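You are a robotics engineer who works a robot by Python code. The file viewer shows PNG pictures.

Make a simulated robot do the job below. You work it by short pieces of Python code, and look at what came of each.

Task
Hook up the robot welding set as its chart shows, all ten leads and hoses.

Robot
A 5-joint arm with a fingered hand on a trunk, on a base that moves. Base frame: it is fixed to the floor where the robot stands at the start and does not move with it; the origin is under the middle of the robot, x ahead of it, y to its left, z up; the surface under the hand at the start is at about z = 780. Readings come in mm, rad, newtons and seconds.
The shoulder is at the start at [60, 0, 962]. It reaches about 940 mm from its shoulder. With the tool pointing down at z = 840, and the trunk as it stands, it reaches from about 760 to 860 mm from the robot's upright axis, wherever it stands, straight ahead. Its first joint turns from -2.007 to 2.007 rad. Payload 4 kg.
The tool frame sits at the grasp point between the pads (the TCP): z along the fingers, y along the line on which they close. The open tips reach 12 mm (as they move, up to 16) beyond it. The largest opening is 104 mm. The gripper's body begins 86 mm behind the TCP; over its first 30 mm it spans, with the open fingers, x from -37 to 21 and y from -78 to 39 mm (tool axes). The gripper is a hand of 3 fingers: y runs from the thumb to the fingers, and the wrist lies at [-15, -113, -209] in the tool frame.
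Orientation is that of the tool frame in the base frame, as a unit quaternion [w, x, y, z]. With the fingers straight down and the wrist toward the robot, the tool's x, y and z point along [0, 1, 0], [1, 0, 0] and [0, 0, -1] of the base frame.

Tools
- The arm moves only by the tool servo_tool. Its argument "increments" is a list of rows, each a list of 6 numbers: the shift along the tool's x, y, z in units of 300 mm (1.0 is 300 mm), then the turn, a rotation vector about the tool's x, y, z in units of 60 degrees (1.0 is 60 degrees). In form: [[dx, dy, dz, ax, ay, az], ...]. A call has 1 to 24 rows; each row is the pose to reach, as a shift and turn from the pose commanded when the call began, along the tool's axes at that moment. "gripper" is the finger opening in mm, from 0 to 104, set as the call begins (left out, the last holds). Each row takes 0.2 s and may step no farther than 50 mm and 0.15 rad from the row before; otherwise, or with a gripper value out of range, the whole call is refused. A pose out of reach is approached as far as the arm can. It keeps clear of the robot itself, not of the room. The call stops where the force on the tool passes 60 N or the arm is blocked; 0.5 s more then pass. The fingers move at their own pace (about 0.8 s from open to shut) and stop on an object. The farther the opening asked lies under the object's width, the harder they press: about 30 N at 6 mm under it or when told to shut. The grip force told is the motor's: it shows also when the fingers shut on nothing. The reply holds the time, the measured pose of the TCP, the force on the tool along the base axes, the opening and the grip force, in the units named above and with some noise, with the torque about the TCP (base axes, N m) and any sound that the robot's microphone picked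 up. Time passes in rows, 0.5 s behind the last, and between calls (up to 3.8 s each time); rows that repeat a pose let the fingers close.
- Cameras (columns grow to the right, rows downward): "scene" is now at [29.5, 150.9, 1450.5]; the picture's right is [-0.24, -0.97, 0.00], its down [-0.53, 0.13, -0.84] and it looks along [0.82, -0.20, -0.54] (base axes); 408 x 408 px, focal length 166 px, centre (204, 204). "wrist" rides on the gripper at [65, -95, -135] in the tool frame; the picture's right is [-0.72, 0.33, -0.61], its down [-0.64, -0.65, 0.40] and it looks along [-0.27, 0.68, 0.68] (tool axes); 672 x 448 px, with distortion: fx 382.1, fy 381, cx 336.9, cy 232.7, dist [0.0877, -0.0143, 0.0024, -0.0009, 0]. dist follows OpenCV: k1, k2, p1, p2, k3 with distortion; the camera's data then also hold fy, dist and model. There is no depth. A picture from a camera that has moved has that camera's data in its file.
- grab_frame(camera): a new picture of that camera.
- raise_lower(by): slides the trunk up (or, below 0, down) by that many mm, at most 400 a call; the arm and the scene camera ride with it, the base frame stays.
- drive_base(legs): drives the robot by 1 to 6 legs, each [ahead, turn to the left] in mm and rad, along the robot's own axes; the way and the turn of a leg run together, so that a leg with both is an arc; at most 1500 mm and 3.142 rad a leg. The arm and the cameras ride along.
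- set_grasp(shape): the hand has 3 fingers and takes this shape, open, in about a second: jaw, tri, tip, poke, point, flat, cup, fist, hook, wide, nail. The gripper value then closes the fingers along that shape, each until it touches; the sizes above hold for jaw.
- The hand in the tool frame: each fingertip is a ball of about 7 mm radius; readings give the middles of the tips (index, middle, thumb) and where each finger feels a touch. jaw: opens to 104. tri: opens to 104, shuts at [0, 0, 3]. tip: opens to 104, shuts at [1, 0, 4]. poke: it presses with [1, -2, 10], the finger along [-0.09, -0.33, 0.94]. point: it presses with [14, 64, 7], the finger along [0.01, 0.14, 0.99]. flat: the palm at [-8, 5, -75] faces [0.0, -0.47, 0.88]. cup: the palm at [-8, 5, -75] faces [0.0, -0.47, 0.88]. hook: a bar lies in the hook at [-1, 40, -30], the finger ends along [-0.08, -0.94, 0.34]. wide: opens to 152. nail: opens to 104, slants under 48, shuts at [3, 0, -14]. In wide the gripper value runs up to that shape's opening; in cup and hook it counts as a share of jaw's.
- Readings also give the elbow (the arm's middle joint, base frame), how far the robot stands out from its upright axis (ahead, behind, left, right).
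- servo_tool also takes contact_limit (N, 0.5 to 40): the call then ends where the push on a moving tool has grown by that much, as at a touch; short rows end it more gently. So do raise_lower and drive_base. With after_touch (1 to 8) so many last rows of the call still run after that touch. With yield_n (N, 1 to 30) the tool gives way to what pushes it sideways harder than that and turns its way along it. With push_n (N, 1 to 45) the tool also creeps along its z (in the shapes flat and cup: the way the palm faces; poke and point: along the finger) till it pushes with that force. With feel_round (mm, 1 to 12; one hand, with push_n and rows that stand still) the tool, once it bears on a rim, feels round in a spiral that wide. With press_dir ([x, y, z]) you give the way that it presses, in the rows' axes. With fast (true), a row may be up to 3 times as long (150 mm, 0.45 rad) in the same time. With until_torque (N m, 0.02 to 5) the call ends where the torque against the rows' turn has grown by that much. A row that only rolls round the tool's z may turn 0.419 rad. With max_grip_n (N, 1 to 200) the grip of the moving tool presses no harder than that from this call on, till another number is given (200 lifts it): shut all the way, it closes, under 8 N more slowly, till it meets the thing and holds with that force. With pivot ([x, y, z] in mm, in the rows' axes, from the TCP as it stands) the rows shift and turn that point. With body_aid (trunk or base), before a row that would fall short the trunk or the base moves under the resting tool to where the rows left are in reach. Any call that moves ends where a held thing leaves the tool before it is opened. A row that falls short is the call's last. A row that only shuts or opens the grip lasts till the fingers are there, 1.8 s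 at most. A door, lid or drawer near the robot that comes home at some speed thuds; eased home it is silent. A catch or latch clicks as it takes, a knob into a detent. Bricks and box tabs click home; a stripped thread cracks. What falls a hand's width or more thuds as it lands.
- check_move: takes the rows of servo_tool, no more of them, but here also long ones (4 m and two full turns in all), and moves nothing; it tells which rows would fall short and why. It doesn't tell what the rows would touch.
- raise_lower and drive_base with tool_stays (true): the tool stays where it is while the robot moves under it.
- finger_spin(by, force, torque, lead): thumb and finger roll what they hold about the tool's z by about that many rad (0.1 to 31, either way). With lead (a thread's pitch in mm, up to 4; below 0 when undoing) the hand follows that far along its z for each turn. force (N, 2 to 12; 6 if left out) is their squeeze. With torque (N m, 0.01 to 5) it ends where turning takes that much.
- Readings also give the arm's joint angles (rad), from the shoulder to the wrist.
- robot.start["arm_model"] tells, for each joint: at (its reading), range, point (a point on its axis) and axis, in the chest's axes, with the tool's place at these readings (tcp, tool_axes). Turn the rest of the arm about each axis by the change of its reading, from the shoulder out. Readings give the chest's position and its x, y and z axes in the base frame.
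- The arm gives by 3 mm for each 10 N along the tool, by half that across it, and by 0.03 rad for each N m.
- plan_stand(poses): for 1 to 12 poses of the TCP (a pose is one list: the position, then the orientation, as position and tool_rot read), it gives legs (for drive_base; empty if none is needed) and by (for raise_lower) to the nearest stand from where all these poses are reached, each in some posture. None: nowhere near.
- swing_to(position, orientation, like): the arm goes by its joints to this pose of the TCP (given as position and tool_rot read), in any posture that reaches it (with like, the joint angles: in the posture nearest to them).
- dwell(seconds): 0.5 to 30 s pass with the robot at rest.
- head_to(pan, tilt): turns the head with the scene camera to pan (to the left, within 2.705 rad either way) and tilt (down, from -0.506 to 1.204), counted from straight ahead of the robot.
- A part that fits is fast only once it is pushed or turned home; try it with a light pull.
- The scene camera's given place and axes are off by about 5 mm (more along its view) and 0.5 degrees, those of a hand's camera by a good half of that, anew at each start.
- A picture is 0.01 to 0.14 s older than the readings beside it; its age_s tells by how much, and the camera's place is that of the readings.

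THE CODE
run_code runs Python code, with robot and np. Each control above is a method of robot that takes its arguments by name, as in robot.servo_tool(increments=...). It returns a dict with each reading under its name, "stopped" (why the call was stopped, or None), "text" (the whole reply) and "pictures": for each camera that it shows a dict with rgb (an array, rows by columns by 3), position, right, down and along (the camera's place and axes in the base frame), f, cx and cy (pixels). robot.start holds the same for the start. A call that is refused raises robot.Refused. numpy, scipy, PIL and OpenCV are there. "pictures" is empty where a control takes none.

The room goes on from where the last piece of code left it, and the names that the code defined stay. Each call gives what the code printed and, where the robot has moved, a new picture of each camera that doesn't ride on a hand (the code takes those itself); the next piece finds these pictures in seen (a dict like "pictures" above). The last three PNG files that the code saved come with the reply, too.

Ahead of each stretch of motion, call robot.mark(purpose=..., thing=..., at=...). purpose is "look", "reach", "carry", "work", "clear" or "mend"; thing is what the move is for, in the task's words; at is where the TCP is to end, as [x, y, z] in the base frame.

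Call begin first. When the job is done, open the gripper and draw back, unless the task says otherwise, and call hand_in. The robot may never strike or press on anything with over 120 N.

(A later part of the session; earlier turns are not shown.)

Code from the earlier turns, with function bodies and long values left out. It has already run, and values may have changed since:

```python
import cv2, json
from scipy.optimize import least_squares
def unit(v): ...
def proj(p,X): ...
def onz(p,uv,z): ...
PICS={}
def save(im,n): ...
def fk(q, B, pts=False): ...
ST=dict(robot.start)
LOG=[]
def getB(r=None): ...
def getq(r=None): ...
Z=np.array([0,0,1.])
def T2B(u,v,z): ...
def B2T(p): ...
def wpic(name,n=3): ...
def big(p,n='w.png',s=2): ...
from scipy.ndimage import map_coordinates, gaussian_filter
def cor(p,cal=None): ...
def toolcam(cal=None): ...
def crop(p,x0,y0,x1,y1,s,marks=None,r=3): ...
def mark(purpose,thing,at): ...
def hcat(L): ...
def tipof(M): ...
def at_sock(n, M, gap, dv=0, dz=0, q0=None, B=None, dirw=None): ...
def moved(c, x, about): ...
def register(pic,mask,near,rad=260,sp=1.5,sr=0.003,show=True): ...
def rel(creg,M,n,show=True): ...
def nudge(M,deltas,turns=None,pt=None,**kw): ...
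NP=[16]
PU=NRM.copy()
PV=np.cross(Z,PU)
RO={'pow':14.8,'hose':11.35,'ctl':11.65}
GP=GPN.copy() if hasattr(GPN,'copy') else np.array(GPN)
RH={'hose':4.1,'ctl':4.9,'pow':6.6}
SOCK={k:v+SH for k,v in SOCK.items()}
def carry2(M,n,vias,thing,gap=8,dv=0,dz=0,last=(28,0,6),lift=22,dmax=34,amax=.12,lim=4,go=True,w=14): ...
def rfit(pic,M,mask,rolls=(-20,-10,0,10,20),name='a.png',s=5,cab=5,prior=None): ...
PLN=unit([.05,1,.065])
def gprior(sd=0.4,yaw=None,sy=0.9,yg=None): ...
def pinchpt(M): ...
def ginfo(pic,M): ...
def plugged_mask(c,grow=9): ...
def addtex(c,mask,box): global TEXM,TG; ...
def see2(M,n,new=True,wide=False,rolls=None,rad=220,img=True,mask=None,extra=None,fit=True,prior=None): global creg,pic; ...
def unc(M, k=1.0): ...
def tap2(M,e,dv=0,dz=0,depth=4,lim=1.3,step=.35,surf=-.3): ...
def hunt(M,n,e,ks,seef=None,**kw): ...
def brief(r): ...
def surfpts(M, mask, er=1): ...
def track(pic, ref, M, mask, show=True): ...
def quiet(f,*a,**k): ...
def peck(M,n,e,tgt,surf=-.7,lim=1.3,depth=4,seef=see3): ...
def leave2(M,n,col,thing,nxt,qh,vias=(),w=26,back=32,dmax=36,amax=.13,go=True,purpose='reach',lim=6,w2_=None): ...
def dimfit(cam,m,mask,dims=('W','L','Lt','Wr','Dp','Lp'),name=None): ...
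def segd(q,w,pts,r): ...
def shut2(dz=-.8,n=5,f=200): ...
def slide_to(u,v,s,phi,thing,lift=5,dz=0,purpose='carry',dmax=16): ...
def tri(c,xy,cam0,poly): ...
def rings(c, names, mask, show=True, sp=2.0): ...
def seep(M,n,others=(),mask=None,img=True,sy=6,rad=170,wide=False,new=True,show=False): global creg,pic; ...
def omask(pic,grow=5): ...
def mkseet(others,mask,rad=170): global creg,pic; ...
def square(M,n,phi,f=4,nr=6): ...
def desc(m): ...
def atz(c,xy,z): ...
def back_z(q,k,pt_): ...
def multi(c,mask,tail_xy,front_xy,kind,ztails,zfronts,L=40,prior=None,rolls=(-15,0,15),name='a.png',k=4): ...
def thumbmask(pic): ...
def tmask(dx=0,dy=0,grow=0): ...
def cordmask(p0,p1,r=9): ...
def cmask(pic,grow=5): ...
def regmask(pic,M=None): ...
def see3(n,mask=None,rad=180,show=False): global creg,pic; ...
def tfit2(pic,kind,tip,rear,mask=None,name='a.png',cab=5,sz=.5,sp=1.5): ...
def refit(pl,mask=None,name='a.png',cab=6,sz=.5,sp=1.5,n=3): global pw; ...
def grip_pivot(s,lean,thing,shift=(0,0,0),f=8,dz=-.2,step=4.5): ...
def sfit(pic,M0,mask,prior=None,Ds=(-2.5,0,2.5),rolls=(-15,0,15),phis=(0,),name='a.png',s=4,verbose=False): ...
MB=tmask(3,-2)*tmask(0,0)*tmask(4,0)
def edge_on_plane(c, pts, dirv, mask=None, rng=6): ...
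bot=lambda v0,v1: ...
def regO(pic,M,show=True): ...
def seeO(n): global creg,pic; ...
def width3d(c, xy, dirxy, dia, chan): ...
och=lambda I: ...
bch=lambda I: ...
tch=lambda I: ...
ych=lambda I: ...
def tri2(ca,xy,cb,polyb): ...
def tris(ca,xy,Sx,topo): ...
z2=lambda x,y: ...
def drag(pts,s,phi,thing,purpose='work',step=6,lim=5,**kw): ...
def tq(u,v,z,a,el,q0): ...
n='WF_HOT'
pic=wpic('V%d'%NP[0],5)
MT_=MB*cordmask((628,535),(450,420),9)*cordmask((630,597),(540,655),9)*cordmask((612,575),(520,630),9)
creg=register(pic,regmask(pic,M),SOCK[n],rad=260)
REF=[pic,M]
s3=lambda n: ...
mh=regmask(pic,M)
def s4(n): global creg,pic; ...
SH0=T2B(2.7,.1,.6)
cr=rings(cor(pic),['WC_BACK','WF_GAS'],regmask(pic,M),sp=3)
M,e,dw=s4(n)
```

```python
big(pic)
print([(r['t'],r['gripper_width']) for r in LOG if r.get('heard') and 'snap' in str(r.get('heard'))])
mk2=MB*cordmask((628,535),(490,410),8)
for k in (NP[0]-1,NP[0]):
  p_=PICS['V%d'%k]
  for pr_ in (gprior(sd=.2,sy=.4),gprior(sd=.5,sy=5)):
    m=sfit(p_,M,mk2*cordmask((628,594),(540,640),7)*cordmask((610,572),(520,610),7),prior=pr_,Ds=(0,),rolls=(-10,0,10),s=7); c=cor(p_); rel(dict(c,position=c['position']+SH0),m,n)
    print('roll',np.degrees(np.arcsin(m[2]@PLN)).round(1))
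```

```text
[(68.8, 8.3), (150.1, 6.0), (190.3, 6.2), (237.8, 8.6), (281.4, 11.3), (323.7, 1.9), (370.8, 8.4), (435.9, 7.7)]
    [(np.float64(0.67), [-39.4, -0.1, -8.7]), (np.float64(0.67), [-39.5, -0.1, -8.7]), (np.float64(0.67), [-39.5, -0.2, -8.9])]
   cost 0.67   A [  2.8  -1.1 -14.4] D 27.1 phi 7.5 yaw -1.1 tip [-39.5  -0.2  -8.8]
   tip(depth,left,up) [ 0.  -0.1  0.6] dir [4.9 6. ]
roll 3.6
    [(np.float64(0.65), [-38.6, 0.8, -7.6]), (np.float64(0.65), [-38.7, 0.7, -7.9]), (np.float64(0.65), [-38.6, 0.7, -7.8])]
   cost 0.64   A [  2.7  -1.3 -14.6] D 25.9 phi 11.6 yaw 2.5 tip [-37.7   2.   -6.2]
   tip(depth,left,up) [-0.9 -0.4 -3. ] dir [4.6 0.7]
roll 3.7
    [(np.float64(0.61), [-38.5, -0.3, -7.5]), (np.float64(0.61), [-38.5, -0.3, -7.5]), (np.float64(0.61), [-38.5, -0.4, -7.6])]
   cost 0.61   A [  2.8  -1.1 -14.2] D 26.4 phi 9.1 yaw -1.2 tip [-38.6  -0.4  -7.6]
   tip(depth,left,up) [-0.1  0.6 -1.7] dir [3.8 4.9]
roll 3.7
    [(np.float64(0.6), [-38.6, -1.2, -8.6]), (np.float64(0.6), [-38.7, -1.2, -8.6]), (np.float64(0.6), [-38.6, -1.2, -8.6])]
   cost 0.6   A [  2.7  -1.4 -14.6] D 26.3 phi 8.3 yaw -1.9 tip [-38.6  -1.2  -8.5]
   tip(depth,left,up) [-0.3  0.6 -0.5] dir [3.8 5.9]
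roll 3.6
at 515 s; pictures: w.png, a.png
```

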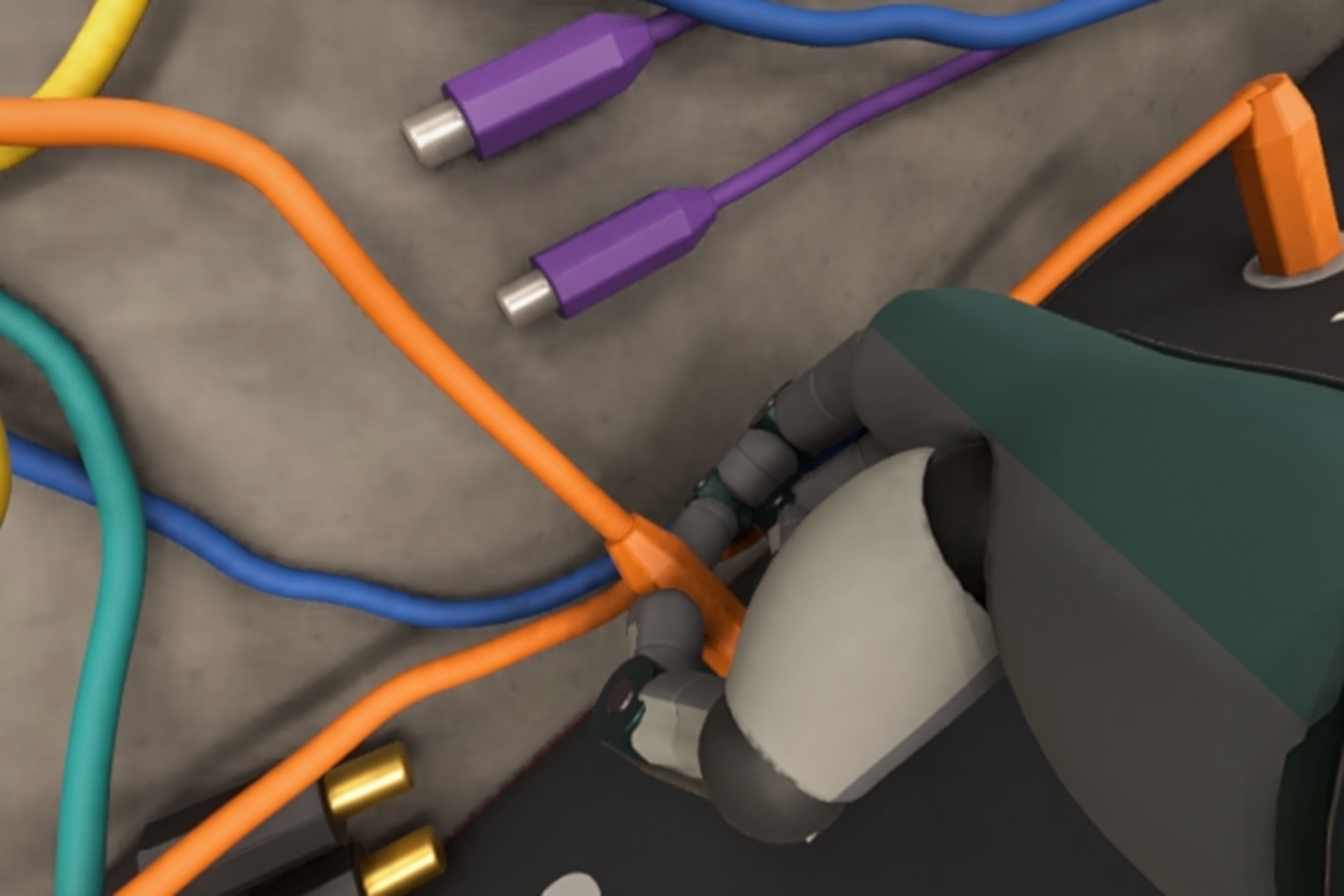

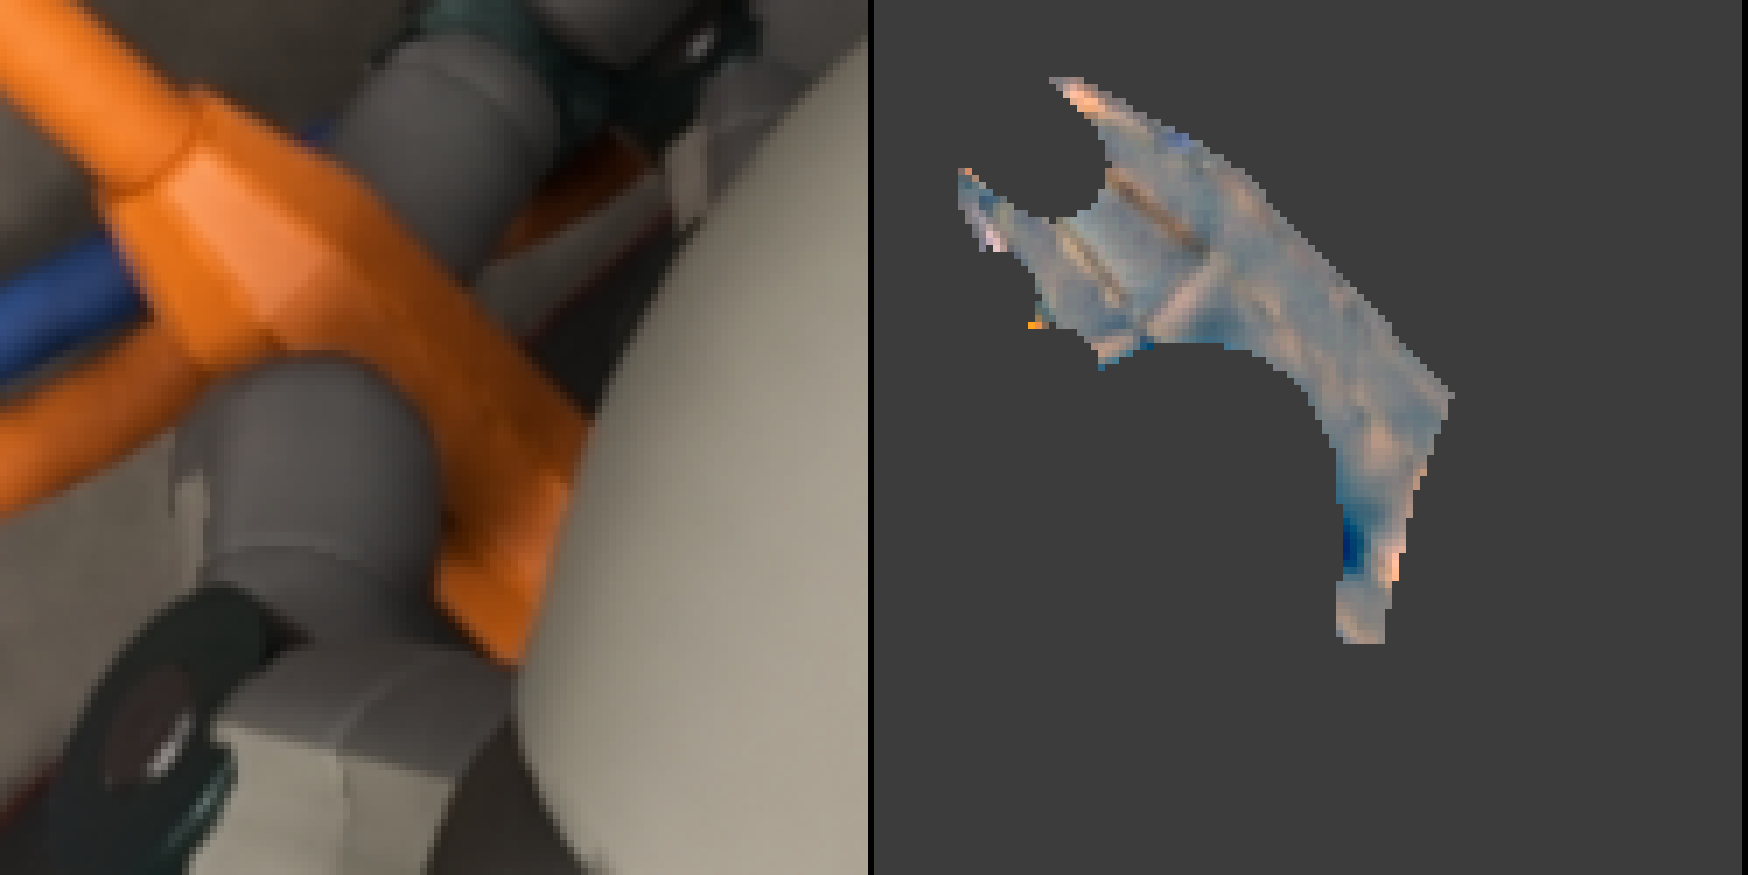

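```python
REF=[pic,sfit(pic,M,mk2*cordmask((628,594),(540,640),7)*cordmask((610,572),(520,610),7),prior=gprior(sd=.2,sy=.4),Ds=(0,),rolls=(0,),name=None)]; MT_=mk2*cordmask((628,594),(540,640),7)*cordmask((610,572),(520,610),7)
M,e,dw=s4(n)
nudge(M,[(-1.6,0,0),(-1.6,.3-e[1],1.9-e[2])])
M,e,dw=s4(n)
```

```text
[(np.float64(0.61), [-38.5, -0.4, -7.6])]
   cost 0.6   A [  2.8  -1.1 -14.2] D 26.4 phi 9.1 yaw -1.2 tip [-38.5  -0.4  -7.5]
   track [ 0.01 -0.   -0.04 -0.05] res 0.23 tip [-38.6  -0.3  -7.5]
   tip(depth,left,up) [-0.1  0.6 -1.8] dir [3.8 4.9]
t 515.4 stop None T [ 842.8 -322.1  823.5] F [-2.9 -0.1 -1. ] w 6.5 ff 29.6 q [-0.09  1.39  1.1   0.41 -1.97]
    touch: [[3.5, 7.1, -13.7], -, [1.5, -7.6, -14.4]]
   track [ 0.24 -0.14 -0.82 -0.2 ] res 0.79 tip [-38.9  -0.3  -8.2]
   tip(depth,left,up) [0.2 0.1 2.6] dir [4.3 5.4]
at 515 s; pictures: scene
```

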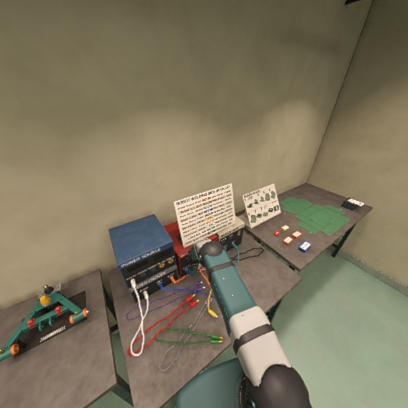

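```python
nudge(M,[(k,0,-.3) for k in np.arange(.5,5.1,.5)],contact_limit=3.2)
M,e,dw=s4(n); print(B2T(ST['wrist_torque']).round(2))
```

```text
t 516.9 stop stopped in row 5: the force on the tool changed by as much a T [ 843.2 -321.   822. ] F [-2.8 -1.2  0.5] w 6.5 ff 29.6 q [-0.09  1.4   1.1   0.41 -1.97]
    touch: [[3.2, 7.2, -12.9], -, [2.1, -8.2, -15.2]]
   track [ 0.22 -0.13 -0.83 -0.36] res 0.7 tip [-38.9  -0.3  -8.2]
   tip(depth,left,up) [0.6 0.3 2.8] dir [4.5 5.5]
[ 0.   -0.03  0.05]
at 517 s; pictures: scene
```

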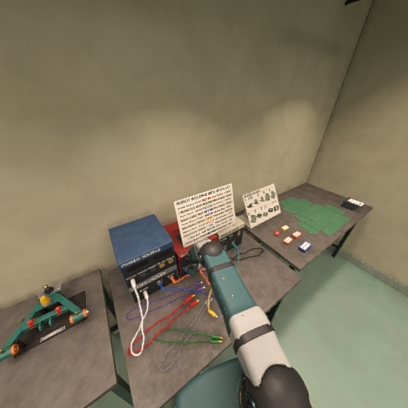

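```python
t=toolcam(); 
J=np.array([(proj(t,np.array([GP+e_]))-proj(t,np.array([GP])))[0] for e_ in np.eye(3)]); print(J.round(2))
def patchshift(a,b,poly):
    m=np.zeros((448,672),np.uint8); cv2.fillPoly(m,[np.array(poly,np.int32)],1); yy,xx=np.nonzero(m)
    def hp(p): g=np.log(p['rgb'].astype(float).mean(2)+10); return gaussian_filter(g,.8)-gaussian_filter(g,2.5)
    A_,B_=hp(a),hp(b); best=[]
    for dx in np.arange(-5,5.1,.25):
        for dy in np.arange(-5,5.1,.25):
            v=map_coordinates(B_,[yy+dy,xx+dx],order=1); best.append((np.corrcoef(v,A_[yy,xx])[0,1],dx,dy))
    return np.round(max(best),2)
idxp=[(343,258),(356,243),(368,240),(378,252),(366,265),(355,262)]; thp=[(305,345),(320,333),(348,338),(348,345),(330,372),(308,368)]
ref=PICS['C_or3']
for k in ['C_or2']+['V%d'%k for k in range(137,NP[0]+1)]:
    if k in PICS: print(k,PICS[k]['read']['t'],patchshift(ref,PICS[k],idxp),patchshift(ref,PICS[k],thp),B2T(PICS[k]['read']['ft_force']).round(1))
save(hcat([crop(ref,285,200,415,400,4),crop(pic,285,200,415,400,4)]),'a.png')
```

```text
[[-1.59 -1.34]
 [ 0.71 -1.7 ]
 [-1.38  0.65]]
C_or2 495.3 [ 0.79  0.25 -1.25] [ 0.85  1.   -1.5 ] [ 0.3 -1.5 -0.1]
V137 504.8 [0.89 0.25 0.5 ] [0.98 1.   1.25] [-3.8  0.6 -0.5]
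V138 505.5 [ 0.85 -0.25  0.5 ] [ 0.98  0.5  -0.75] [-4.   0.6 -0.1]
V139 505.5 [ 0.85 -0.25  0.5 ] [ 0.98  0.5  -0.75] [-4.   0.6 -0.1]
V140 506.5 [ 0.87 -0.5   0.5 ] [ 0.98  0.5  -0.75] [-3.9  0.9  0.9]
V141 507.9 [ 0.85 -0.5   0.5 ] [ 0.98  0.5  -0.75] [-5.2 -0.2  0.3]
V142 508.9 [0.82 0.5  1.5 ] [ 0.98  0.75 -0.75] [-2.   1.5  0.6]
V143 508.9 [0.82 0.5  1.5 ] [ 0.98  0.75 -0.75] [-2.   1.5  0.6]
V144 509.8 [0.83 0.25 1.25] [ 0.98  0.75 -0.75] [-3.  -0.6  1.1]
V145 512.1 [ 0.83 -0.25  0.75] [ 0.98  1.5  -0.5 ] [-4.7 -0.2  0.9]
V146 512.1 [0.84 0.25 1.  ] [ 0.98  1.5  -0.5 ] [-4.7 -0.2  0.9]
V147 512.9 [0.82 0.25 1.  ] [ 0.98  1.5  -0.75] [-2.9  0.5  0.7]
V148 514.7 [0.83 0.   1.  ] [ 0.98  0.   -1.75] [-3.  -1.5  1.2]
V149 514.7 [0.83 0.   1.  ] [ 0.98  0.   -1.75] [-3.  -1.5  1.2]
V150 515.4 [ 0.84 -0.25  0.75] [ 0.98  0.5  -1.5 ] [-2.9 -0.1 -1. ]
V151 516.9 [ 0.81 -0.25  0.75] [ 0.98  0.5  -1.5 ] [-2.8 -1.2  0.5]
at 517 s; pictures: a.png
```

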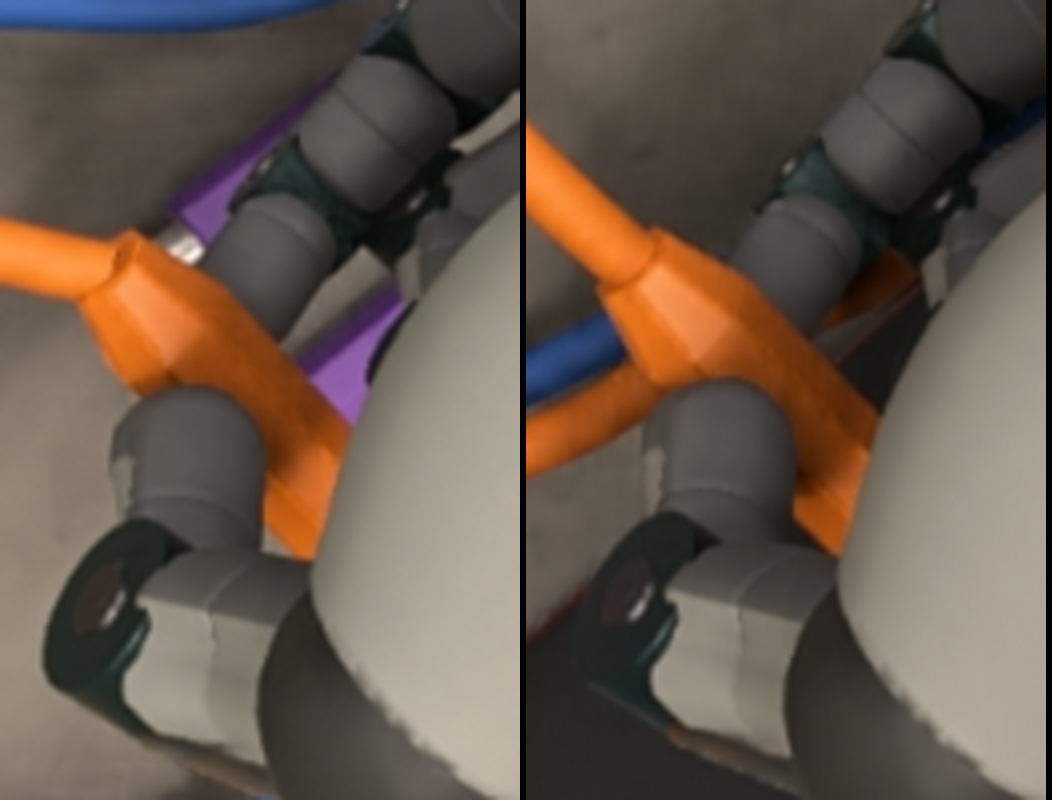

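```python
nudge(M,[(k,0,0) for k in np.arange(.8,6.5,.8)],contact_limit=6.5)
M,e,dw=s4(n); print(B2T(ST['wrist_torque']).round(2),patchshift(ref,pic,idxp),patchshift(ref,pic,thp))
```

```text
t 518.8 stop stopped in row 7: the force on the tool changed by as much a T [ 843.5 -321.4  822.3] F [-3.7 -0.5 -1.1] w 6.5 ff 30.4 q [-0.09  1.4   1.1   0.41 -1.97]
    touch: [[3.4, 7.5, -12.8], -, [2.0, -7.8, -14.6]]
   track [ 0.18 -0.2  -0.93 -0.5 ] res 0.63 tip [-38.9  -0.3  -8.3]
   tip(depth,left,up) [ 0.8 -0.   3.1] dir [4.6 5.5]
[ 0.01 -0.03  0.09] [0.82 0.25 1.  ] [ 0.98  0.5  -1.75]
at 519 s; pictures: scene
```

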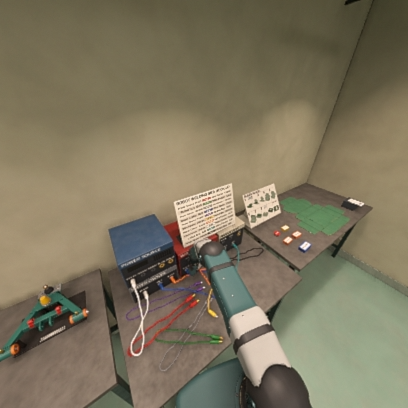

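```python
r=nudge(M,[(1.5,0,0),(3,0,0),(3,0,0),(3,0,0)])
F=B2T(r['ft_force']); Tq=B2T(r['wrist_torque']); print(F.round(1),Tq.round(2),'lever',(np.cross(F,Tq)/(F@F)*1000).round(0), 'tip lever',B2T(fk(getq(),getB())[1]@tipof(M)).round(0))
M,e,dw=s4(n); print(patchshift(ref,pic,idxp),patchshift(ref,pic,thp)); print(RH,RO)
```

```text
t 519.7 stop None T [ 842.1 -323.2  823.5] F [-7.9  1.  -1.5] w 6.5 ff 30.0 q [-0.09  1.4   1.09  0.42 -1.97]
    touch: [[3.4, 6.8, -12.6], -, [3.6, -7.3, -15.0]]
[-7.9  1.  -1.5] [ 0.   -0.07  0.1 ] lever [-0. 12.  9.] tip lever [35. 11. 14.]
   track [-0.01 -0.26 -1.17  0.26] res 0.72 tip [-38.7  -0.3  -8.6]
   tip(depth,left,up) [ 1.  -1.2  1.9] dir [4.7 5.5]
[0.86 0.5  1.25] [ 0.98  0.25 -2.  ]
{'hose': 4.1, 'ctl': 4.9, 'pow': 6.6} {'pow': 14.8, 'hose': 11.35, 'ctl': 11.65}
at 520 s; pictures: scene
```

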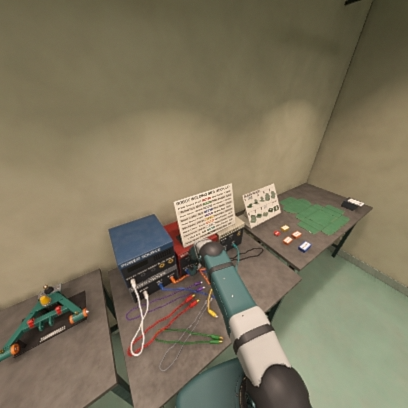

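```python
def lmset(c,regs):
    # regs: (polygon in 2x px, plane point, plane normal) -> 3D points and pixels with texture
    g=gaussian_filter(c['rgb'].astype(float).mean(2),1.); gy,gx=np.gradient(g); E=cv2.dilate((np.hypot(gx,gy)>3).astype(np.uint8),np.ones((5,5),np.uint8)); Xs=[];ids=[]
    for i,(poly,P,N) in enumerate(regs):
        m=np.zeros((448,672),np.uint8); cv2.fillPoly(m,[(np.array(poly)/2).astype(np.int32)],1); yy,xx=np.nonzero(m*E); X=onz(c,np.c_[xx,yy].astype(float),600); d=X-c['position']; X=c['position']+d*(((P-c['position'])@N)/(d@N))[:,None]; Xs.append(X); ids+= [i]*len(X)
    return np.vstack(Xs),np.array(ids)
def align(p,cref,X,ids,near,sp=1.5,sr=.004,mask=None,c0=None):
    c0=c0 or cor(p); uv0=proj(cref,X); x=np.zeros(6); uv=proj(c0,X); k=(uv[:,0]>8)&(uv[:,0]<663)&(uv[:,1]>8)&(uv[:,1]<439)
    if mask is not None: k&=cv2.erode(mask,np.ones((9,9),np.uint8))[np.clip(uv[:,1],0,447).astype(int),np.clip(uv[:,0],0,671).astype(int)]>0
    X,uv0=X[k],uv0[k]; _,ci=np.unique(ids[k],return_inverse=True); cnt=np.bincount(ci)
    for sg in (3.,1.5,.7):
        T=map_coordinates(gaussian_filter(cref['rgb'].astype(float).mean(2),sg),[uv0[:,1],uv0[:,0]],order=1); T-=(np.bincount(ci,T)/cnt)[ci]; G=gaussian_filter(p['rgb'].astype(float).mean(2),sg)
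        def res(x):
            uv=proj(moved(c0,x,near),X); I=map_coordinates(G,[uv[:,1],uv[:,0]],order=1); I=I-(np.bincount(ci,I)/cnt)[ci]; g=np.clip((np.bincount(ci,I*T)+200)/(np.bincount(ci,T*T)+200),.5,1.5)[ci]
            return np.r_[(I-g*T)/10,x[:3]/sp,x[3:]/sr]
        o=least_squares(res,x,loss='soft_l1',f_scale=.6,x_scale=[1,1,1,.003,.003,.003]); x=o.x
    return moved(c0,x,near),x,np.sqrt(np.diag(np.linalg.inv(o.jac.T@o.jac)))[:3]
p146=PICS['V146']; c146=rings(cor(p146),['WC_BACK','WF_GAS'],regmask(p146,M),sp=3)
regs=[([(395,115),(600,0),(665,0),(665,60),(440,180)],Z*790,Z),([(490,280),(660,175),(820,110),(830,140),(720,230),(520,335)],Z*790,Z),([(320,760),(410,720),(460,830),(440,880),(370,895)],Z*793,Z),
      ([(1220,250),(1344,215),(1344,330),(1230,300)],SOCK['WC_BACK'],PU),([(1240,70),(1290,65),(1335,230),(1245,250)],SOCK['WC_BACK']-PV*4,unit(PV-Z)),([(520,850),(615,845),(615,895),(520,895)],SOCK[n],PU),([(460,800),(580,700),(595,730),(470,835)],SOCK[n],PU)]
XL,IDL=lmset(c146,regs); print(np.bincount(IDL))
for k in range(137,NP[0]+1):
    p_=PICS['V%d'%k]; c_,x,sd=align(p_,c146,XL,IDL,SOCK[n],c0=dict(cor(p_),position=cor(p_)['position']+SH0)); m=track(p_,REF[0],REF[1],MT_,False)
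    print(k,p_['read']['t'],B2T(x[:3]).round(1),np.degrees(x[3:]).round(2),sd.round(1),'tip',rel(c_,m,n,False)[2].round(1),B2T(p_['read']['ft_force']).round(1))
```

```text
ring WC_BACK [ 1.9 -0.6  1.2] 0.12 4.2
   ring WF_GAS [1.8 0.5 1.6] -0.21 1.7
   shift [2.56 0.14 0.72] sd [0.42 0.33 0.43]
[4562 4718 3538 1743 2553  737  802]
137 504.8 [-0.5 -0.4 -0.6] [-0.04  0.07 -0.06] [0. 0. 0.] tip [-5.3  1.3  0.2] [-3.8  0.6 -0.5]
138 505.5 [ 0.3  0.7 -0.4] [ 0.05 -0.17 -0.09] [0. 0. 0.] tip [-4.3  0.3 -0.1] [-4.   0.6 -0.1]
139 505.5 [ 0.3  0.7 -0.4] [ 0.05 -0.17 -0.09] [0. 0. 0.] tip [-4.3  0.3 -0.1] [-4.   0.6 -0.1]
140 506.5 [-0.6  0.6 -1.6] [ 0.01  0.02 -0.07] [0. 0. 0.] tip [-3.2  1.5 -1.3] [-3.9  0.9  0.9]
141 507.9 [ 0.4  0.2 -0.2] [-0.01 -0.02 -0.04] [0. 0. 0.] tip [-2.5  1.4 -1.8] [-5.2 -0.2  0.3]
142 508.9 [-0.   1.1  0.2] [-0.06 -0.06 -0.04] [0. 0. 0.] tip [-1.   1.2  1.3] [-2.   1.5  0.6]
143 508.9 [-0.   1.1  0.2] [-0.06 -0.06 -0.04] [0. 0. 0.] tip [-1.   1.2  1.3] [-2.   1.5  0.6]
144 509.8 [0.5 0.1 0. ] [-0.04 -0.05 -0.04] [0. 0. 0.] tip [-2.4 -0.5 -2. ] [-3.  -0.6  1.1]
145 512.1 [-0.1  0.   0.1] [ 0. -0. -0.] [0. 0. 0.] tip [ 0.6 -0.   2.4] [-4.7 -0.2  0.9]
146 512.1 [-0.1  0.   0.1] [-0.  0.  0.] [0. 0. 0.] tip [0.6 0.  2.4] [-4.7 -0.2  0.9]
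147 512.9 [-0.  -0.1 -0.3] [-0.03  0.08  0.01] [0. 0. 0.] tip [-0.  -0.4  0.2] [-2.9  0.5  0.7]
148 514.7 [ 0.7 -0.3 -0.6] [-0.03 -0.04 -0.01] [0. 0. 0.] tip [ 0.5  0.3 -2.4] [-3.  -1.5  1.2]
149 514.7 [ 0.7 -0.3 -0.6] [-0.03 -0.04 -0.01] [0. 0. 0.] tip [ 0.5  0.3 -2.4] [-3.  -1.5  1.2]
150 515.4 [-0.8  0.  -1.5] [-0.04 -0.02  0.05] [0. 0. 0.] tip [-0.5  0.1  1. ] [-2.9 -0.1 -1. ]
151 516.9 [-0.9 -0.4 -1.1] [-0.04  0.01 -0.14] [0. 0. 0.] tip [-0.3 -0.   1.7] [-2.8 -1.2  0.5]
152 518.8 [-0.9 -0.3 -1.1] [-0.04  0.01 -0.13] [0. 0. 0.] tip [-0.1 -0.3  1.9] [-3.7 -0.5 -1.1]
153 519.7 [-1.   0.8 -0.1] [-0.09 -0.09 -0.07] [0. 0. 0.] tip [ 0.  -0.5  1.8] [-7.9  1.  -1.5]
at 520 s; pictures: none, as the robot has not moved
```

```python
def s5(n):
    global pic,creg
    NP[0]+=1; pic=wpic('V%d'%NP[0],4); M=track(pic,REF[0],REF[1],MT_,True); c=cor(pic)
    creg,x,sd=align(pic,c146,XL,IDL,SOCK[n],c0=dict(c,position=c['position']+SH0)); p,R,e=rel(creg,M,n); d=R@M[1]; return M,e,np.degrees([d@PV,d[2]])
nudge(M,[(-4.6,0,0),(-4.8,.3,-1.2)])
M,e,dw=s5(n)
```

```text
t 520.4 stop None T [ 842.4 -323.   821.9] F [-2.5  1.8 -0.7] w 6.5 ff 30.2 q [-0.09  1.4   1.1   0.41 -1.97]
    touch: [[3.1, 7.3, -13.5], -, [1.7, -7.8, -15.3]]
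   track [ 0.17 -0.22 -0.7  -0.48] res 0.78 tip [-38.8  -0.3  -8.2]
   tip(depth,left,up) [-1.  -1.   1.7] dir [4.3 5.4]
at 520 s; pictures: scene
```

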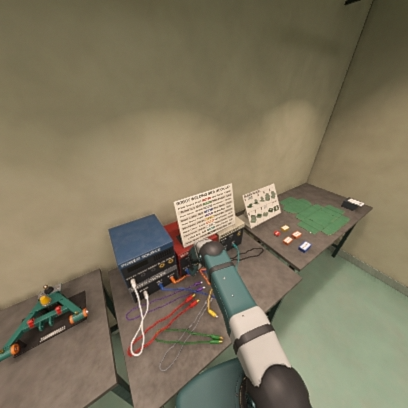

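```python
nudge(M,[(0,.5,-.5),(.2,.9,-1.0)])
M,e,dw=s5(n)
```

```text
t 521.0 stop None T [ 840.8 -321.5  821.5] F [-1.1 -0.3 -0.3] w 6.5 ff 29.9 q [-0.09  1.4   1.1   0.41 -1.97]
    touch: [[2.4, 7.6, -13.0], -, [2.6, -7.5, -15.9]]
   track [ 0.2  -0.18 -0.74 -0.67] res 0.78 tip [-38.9  -0.3  -8.2]
   tip(depth,left,up) [-1.3 -0.6  0.6] dir [4.3 5.4]
at 521 s; pictures: scene
```

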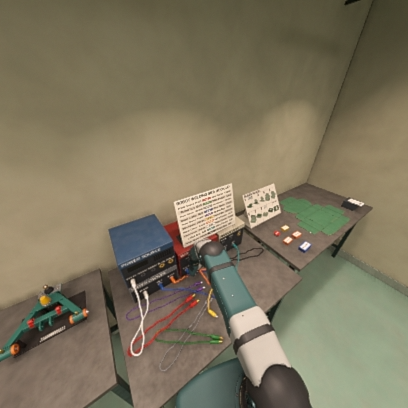

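```python
nudge(M,[(.4,.4,-.1)]+[(k,.5,-.1) for k in np.arange(.9,6,.6)],contact_limit=4)
M,e,dw=s5(n); print(B2T(ST['wrist_torque']).round(2))
```

```text
t 523.4 stop None T [ 845.5 -320.7  820.9] F [-5.8 -0.7  0.9] w 6.5 ff 30.2 q [-0.09  1.41  1.07  0.43 -1.96]
    touch: [[2.8, 7.0, -13.6], -, [1.9, -8.1, -15.1]]
   track [-0.09 -0.13  1.21 -0.05] res 0.81 tip [-38.3  -0.4  -6.8]
   tip(depth,left,up) [ 2.8 -0.2 -0.9] dir [2.9 4. ]
[ 0.08 -0.06  0.16]
at 523 s; pictures: scene
```

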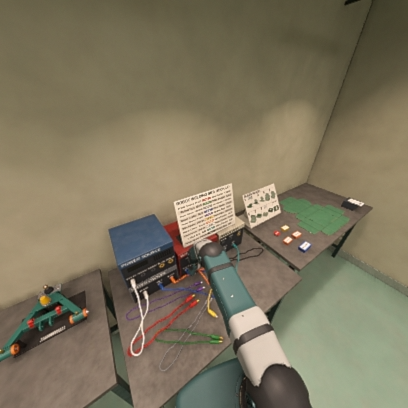

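```python
M2,adv=square(M,n,22,f=7); print(adv,B2T(ST['wrist_torque']).round(2))
NP[0]+=1; pic=wpic('V%d'%NP[0],4); big(pic)
M=sfit(pic,M2,MT_,prior=gprior(sd=.2,sy=.4),Ds=(0,),rolls=(0,),phis=(-8,-4,0)); c=cor(pic)
creg,x,sd=align(pic,c146,XL,IDL,SOCK[n],c0=dict(c,position=c['position']+SH0)); p,R,e=rel(creg,M,n); print(x.round(3))
```

```text
   swing [2.  2.7] turn 6.8 home room [('WF_COLD', -0.3, 22), ('WF', 13.1, 19)]
t 525.0 stop None T [ 848.6 -319.6  823.2] F [-5.8 -3.7 -4.1] w 6.4 ff 30.3 q [-0.09  1.38  1.17  0.29 -2.05]
    touch: [[2.0, 6.3, -11.5], -, [2.3, -8.4, -13.8]]
1.968989654761861 [0.02 0.06 0.06]
    [(np.float64(0.67), [-36.3, -0.5, -0.8]), (np.float64(0.68), [-36.2, -0.5, -0.8]), (np.float64(0.68), [-36.3, -0.5, -0.8])]
   cost 0.67   A [  2.9  -1.  -14.1] D 25.8 phi 18.7 yaw -1.1 tip [-36.3  -0.6  -0.9]
   tip(depth,left,up) [ 4.   0.1 -1.9] dir [2.1 1.8]
[-0.139 -0.661 -0.473 -0.    -0.002 -0.002]
at 525 s; pictures: scene, w.png, a.png
```

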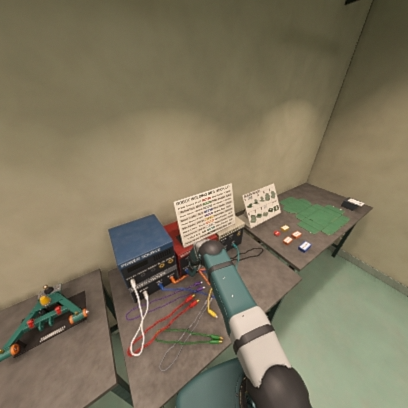

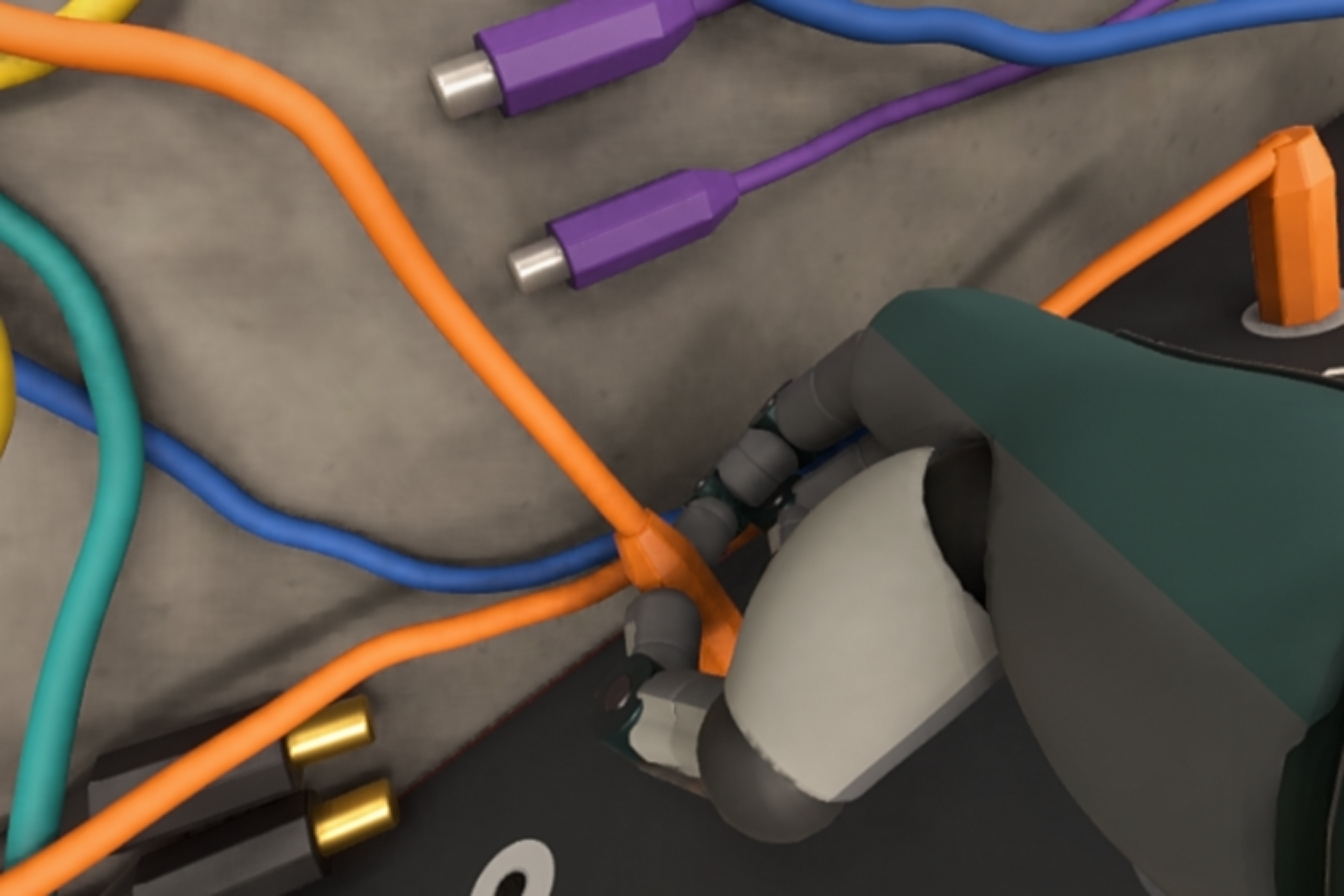

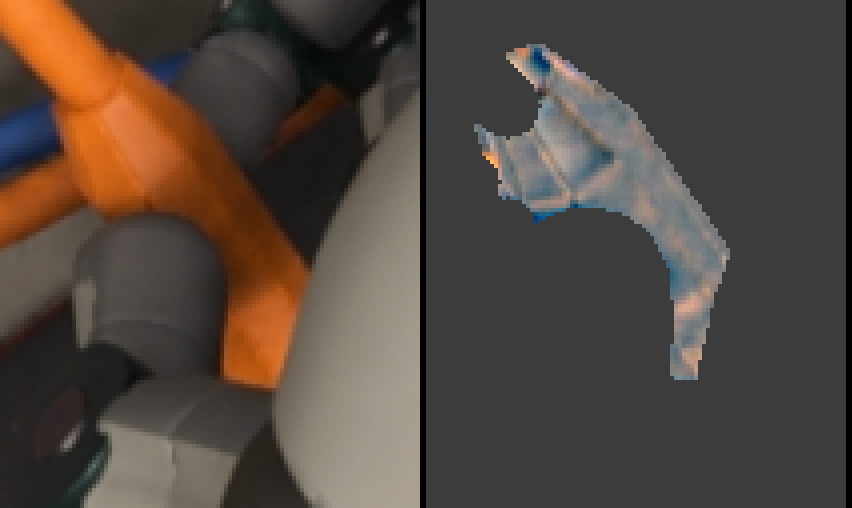

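```python
mark('work','orange plug into HOT',fk(at_sock(n,M,-15.5)[0],getB())[0])
r=nudge(M,[(k,1.2*min(1,k/4),2.0*min(1,k/4)) for k in np.linspace(0,18.5,10)[1:]],contact_limit=20); print(r.get('heard'),B2T(ST['wrist_torque']).round(2))
NP[0]+=1; pic=wpic('V%d'%NP[0],4); big(pic)
M=sfit(pic,M,MT_,prior=gprior(sd=.2,sy=.4),Ds=(0,-3),rolls=(0,),phis=(-3,3)); c=cor(pic)
creg,x,sd=align(pic,c146,XL,IDL,SOCK[n],c0=dict(c,position=c['position']+SH0)); p,R,e=rel(creg,M,n)
```

```text
t 527.5 stop stopped in row 9: the force on the tool changed by as much a T [ 858.  -316.7  823.4] F [-9.6 -9.8  2.8] w 6.4 ff 29.3 q [-0.1   1.4   1.11  0.34 -2.07]
    touch: [[2.2, 6.4, -11.9], -, [3.2, -7.8, -14.3]]
None [0.16 0.07 0.41]
    [(np.float64(0.71), [-33.6, -1.1, 3.5]), (np.float64(1.0), [-32.1, -1.0, 1.9]), (np.float64(1.01), [-36.1, -0.6, -2.6]), (np.float64(1.09), [-32.4, -0.7, -1.7])]
   cost 0.71   A [  3.3  -1.  -13.2] D 24.8 phi 24.4 yaw -1.1 tip [-33.4  -1.1   3.5]
   tip(depth,left,up) [11.6  0.6 -4.7] dir [-0.9 -2.9]
at 528 s; pictures: scene, w.png, a.png
```

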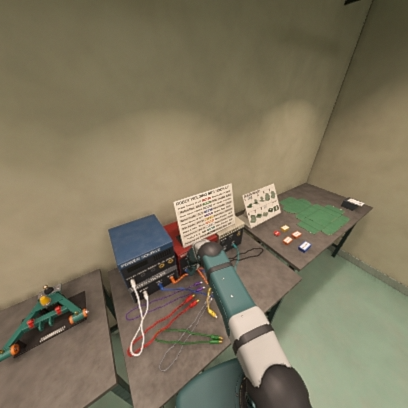

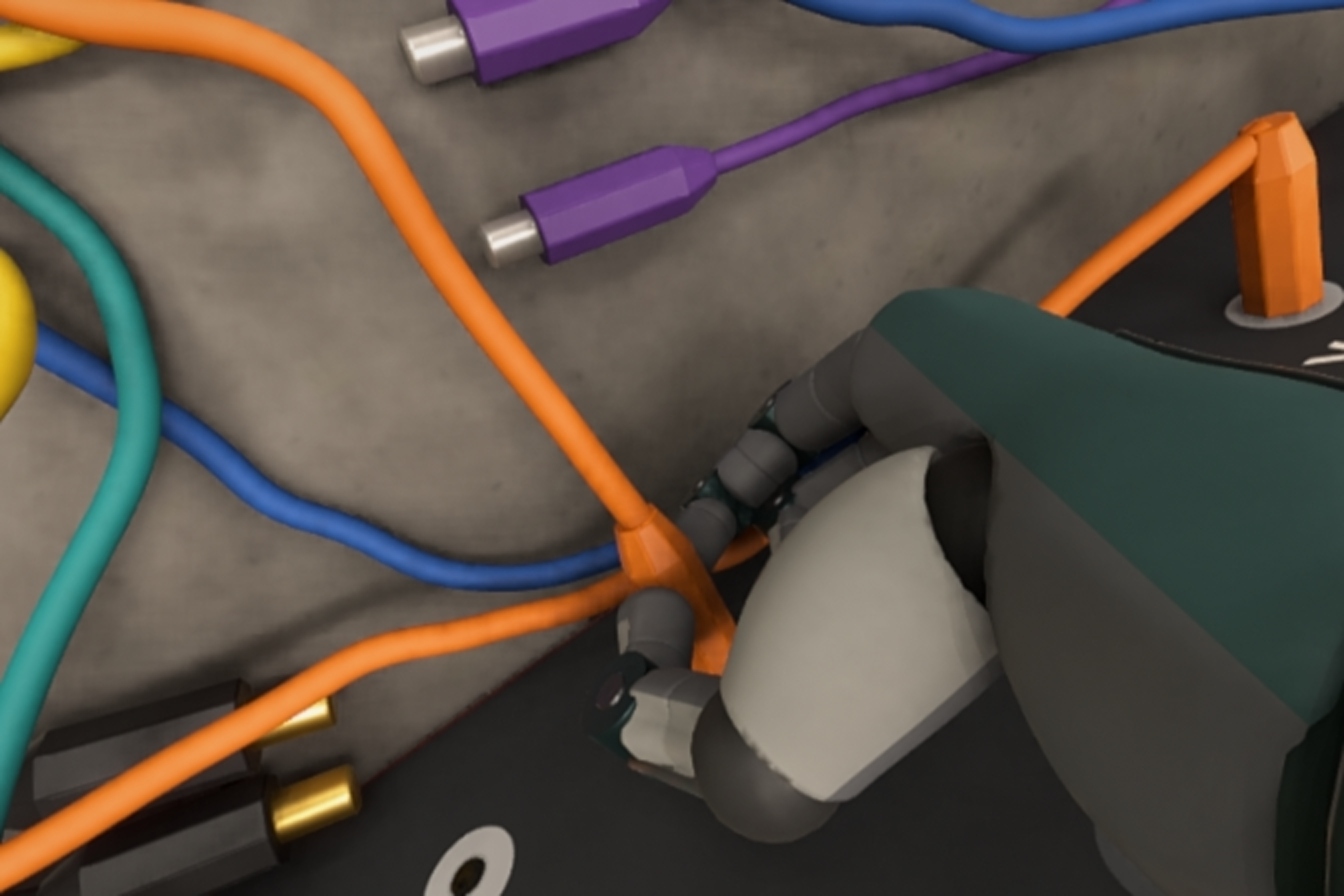

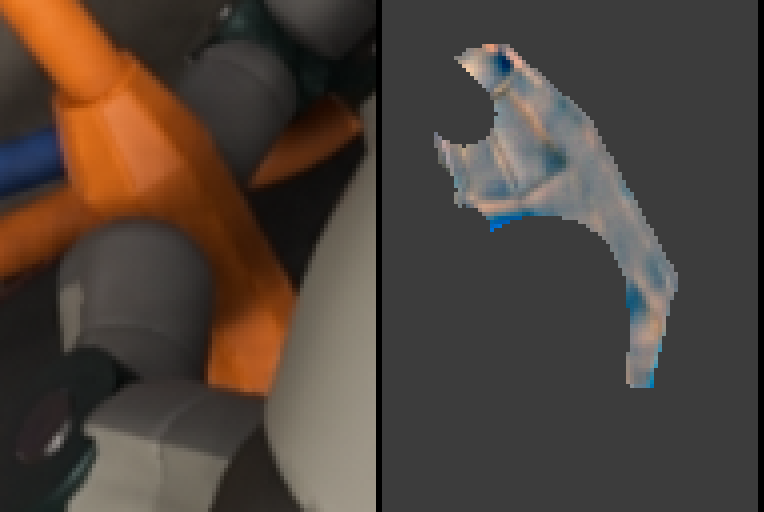

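```python
r=nudge(M,[(1,-1,0),(2.5,-1.8,0),(4,-2,0),(5.5,-2,0),(7,-2,0),(8.5,-2,0),(10,-2,0)],contact_limit=17); print(r.get('heard'),B2T(ST['wrist_torque']).round(2))
NP[0]+=1; pic=wpic('V%d'%NP[0],4); big(pic)
M=sfit(pic,M,MT_,prior=gprior(sd=.3,sy=1.5,yaw=-4),Ds=(0,-3),rolls=(0,),phis=(-3,3)); c=cor(pic)
creg,x,sd=align(pic,c146,XL,IDL,SOCK[n],c0=dict(c,position=c['position']+SH0)); p,R,e=rel(creg,M,n)
```

```text
t 529.7 stop stopped in row 7: the force on the tool changed by as much a T [ 858.5 -316.3  823. ] F [-10.  -12.8   6.8] w 6.4 ff 29.7 q [-0.1   1.4   1.09  0.36 -2.08]
    touch: [[1.8, 5.1, -12.2], -, [4.2, -9.3, -13.7]]
None [0.21 0.1  0.44]
    [(np.float64(0.91), [-32.6, -1.7, 4.0]), (np.float64(0.91), [-33.5, -3.0, 3.1]), (np.float64(1.08), [-31.7, -1.6, 3.0]), (np.float64(1.09), [-31.1, -1.9, 1.3])]
   cost 0.89   A [  3.5  -0.9 -12.9] D 24.1 phi 26.0 yaw -0.6 tip [-32.1  -0.7   4.5]
   tip(depth,left,up) [11.2  0.7 -6.8] dir [-1.  -5.1]
at 530 s; pictures: scene, w.png, a.png
```

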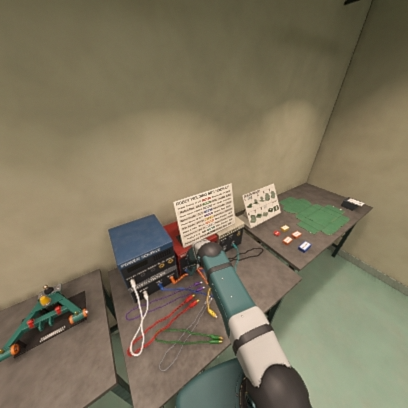

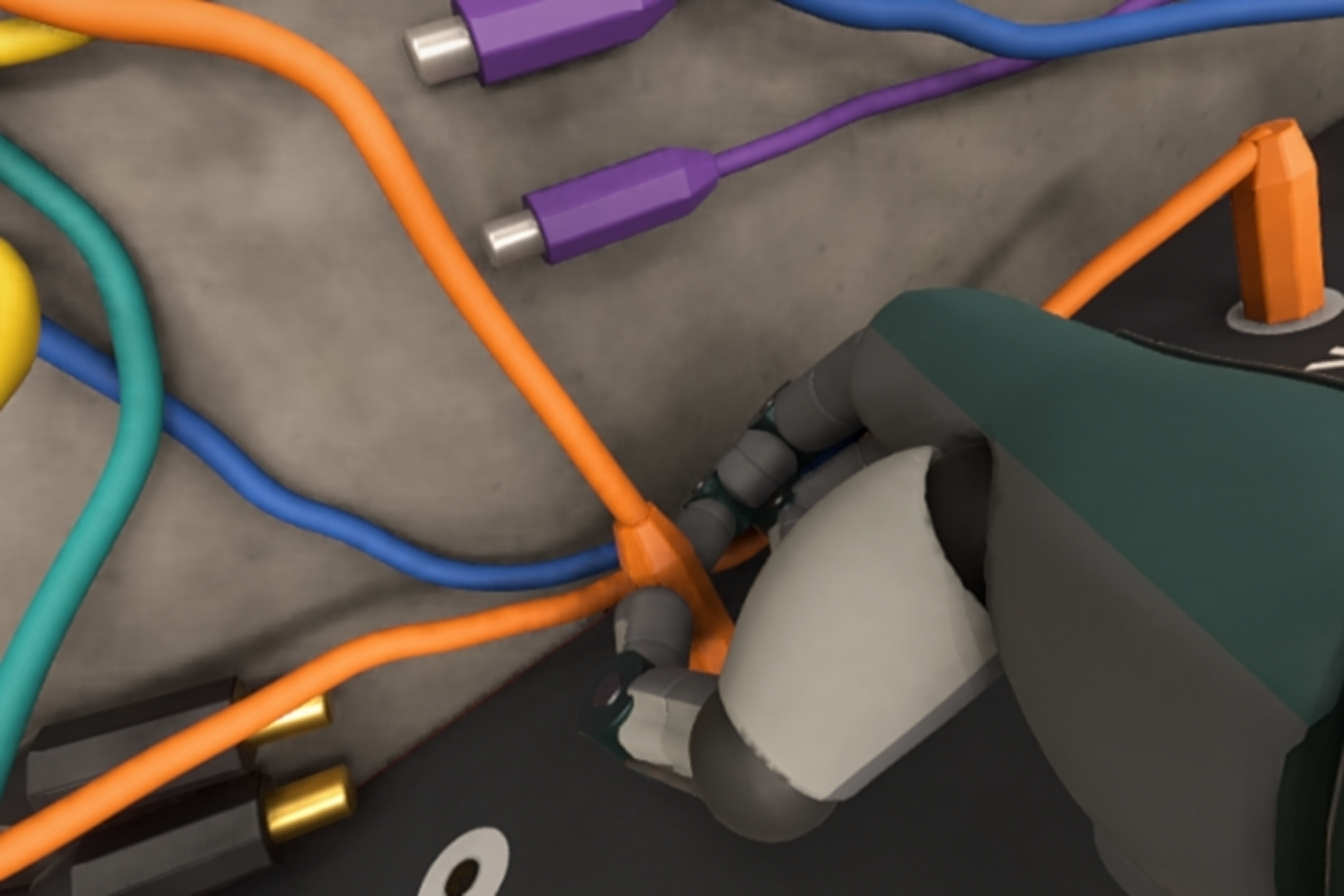

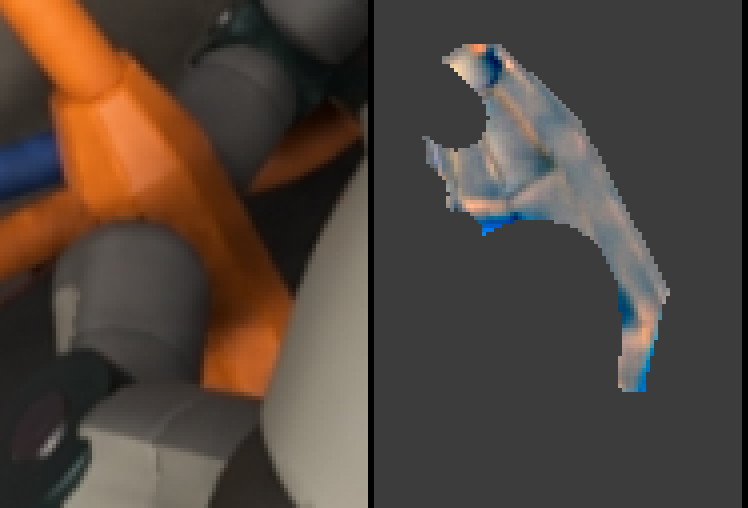

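```python
r=nudge(M,[(-.5,-1,1),(-.5,-2,2.2),(-.5,-2,2.2),(-.5,-2,2.2)]); print(r.get('heard'),B2T(ST['wrist_torque']).round(2))
NP[0]+=1; pic=wpic('V%d'%NP[0],4); big(pic)
M=sfit(pic,M,MT_,prior=gprior(sd=.3,sy=1.,yaw=-3),Ds=(0,),rolls=(0,),phis=(-3,3)); c=cor(pic)
creg,x,sd=align(pic,c146,XL,IDL,SOCK[n],c0=dict(c,position=c['position']+SH0)); p,R,e=rel(creg,M,n); print('pinch',B2T(p+R@pinchpt(M)-SOCK[n]).round(1))
```

```text
t 530.6 stop None T [ 858.2 -316.8  823.1] F [-9.7 -4.5  1.9] w 6.5 ff 30.3 q [-0.1   1.4   1.09  0.36 -2.08]
    touch: [[1.4, 5.1, -12.2], -, [3.9, -9.6, -13.0]]
None [0.12 0.04 0.26]
    [(np.float64(0.82), [-32.7, -1.4, 3.5]), (np.float64(0.84), [-33.1, -1.7, 3.1])]
   cost 0.82   A [  3.4  -1.  -13.2] D 24.3 phi 25.0 yaw -1.4 tip [-32.7  -1.3   3.6]
   tip(depth,left,up) [11.3  0.6 -5.7] dir [-0.9 -4. ]
pinch [-28.3   1.2  -2.9]
at 531 s; pictures: scene, w.png, a.png
```

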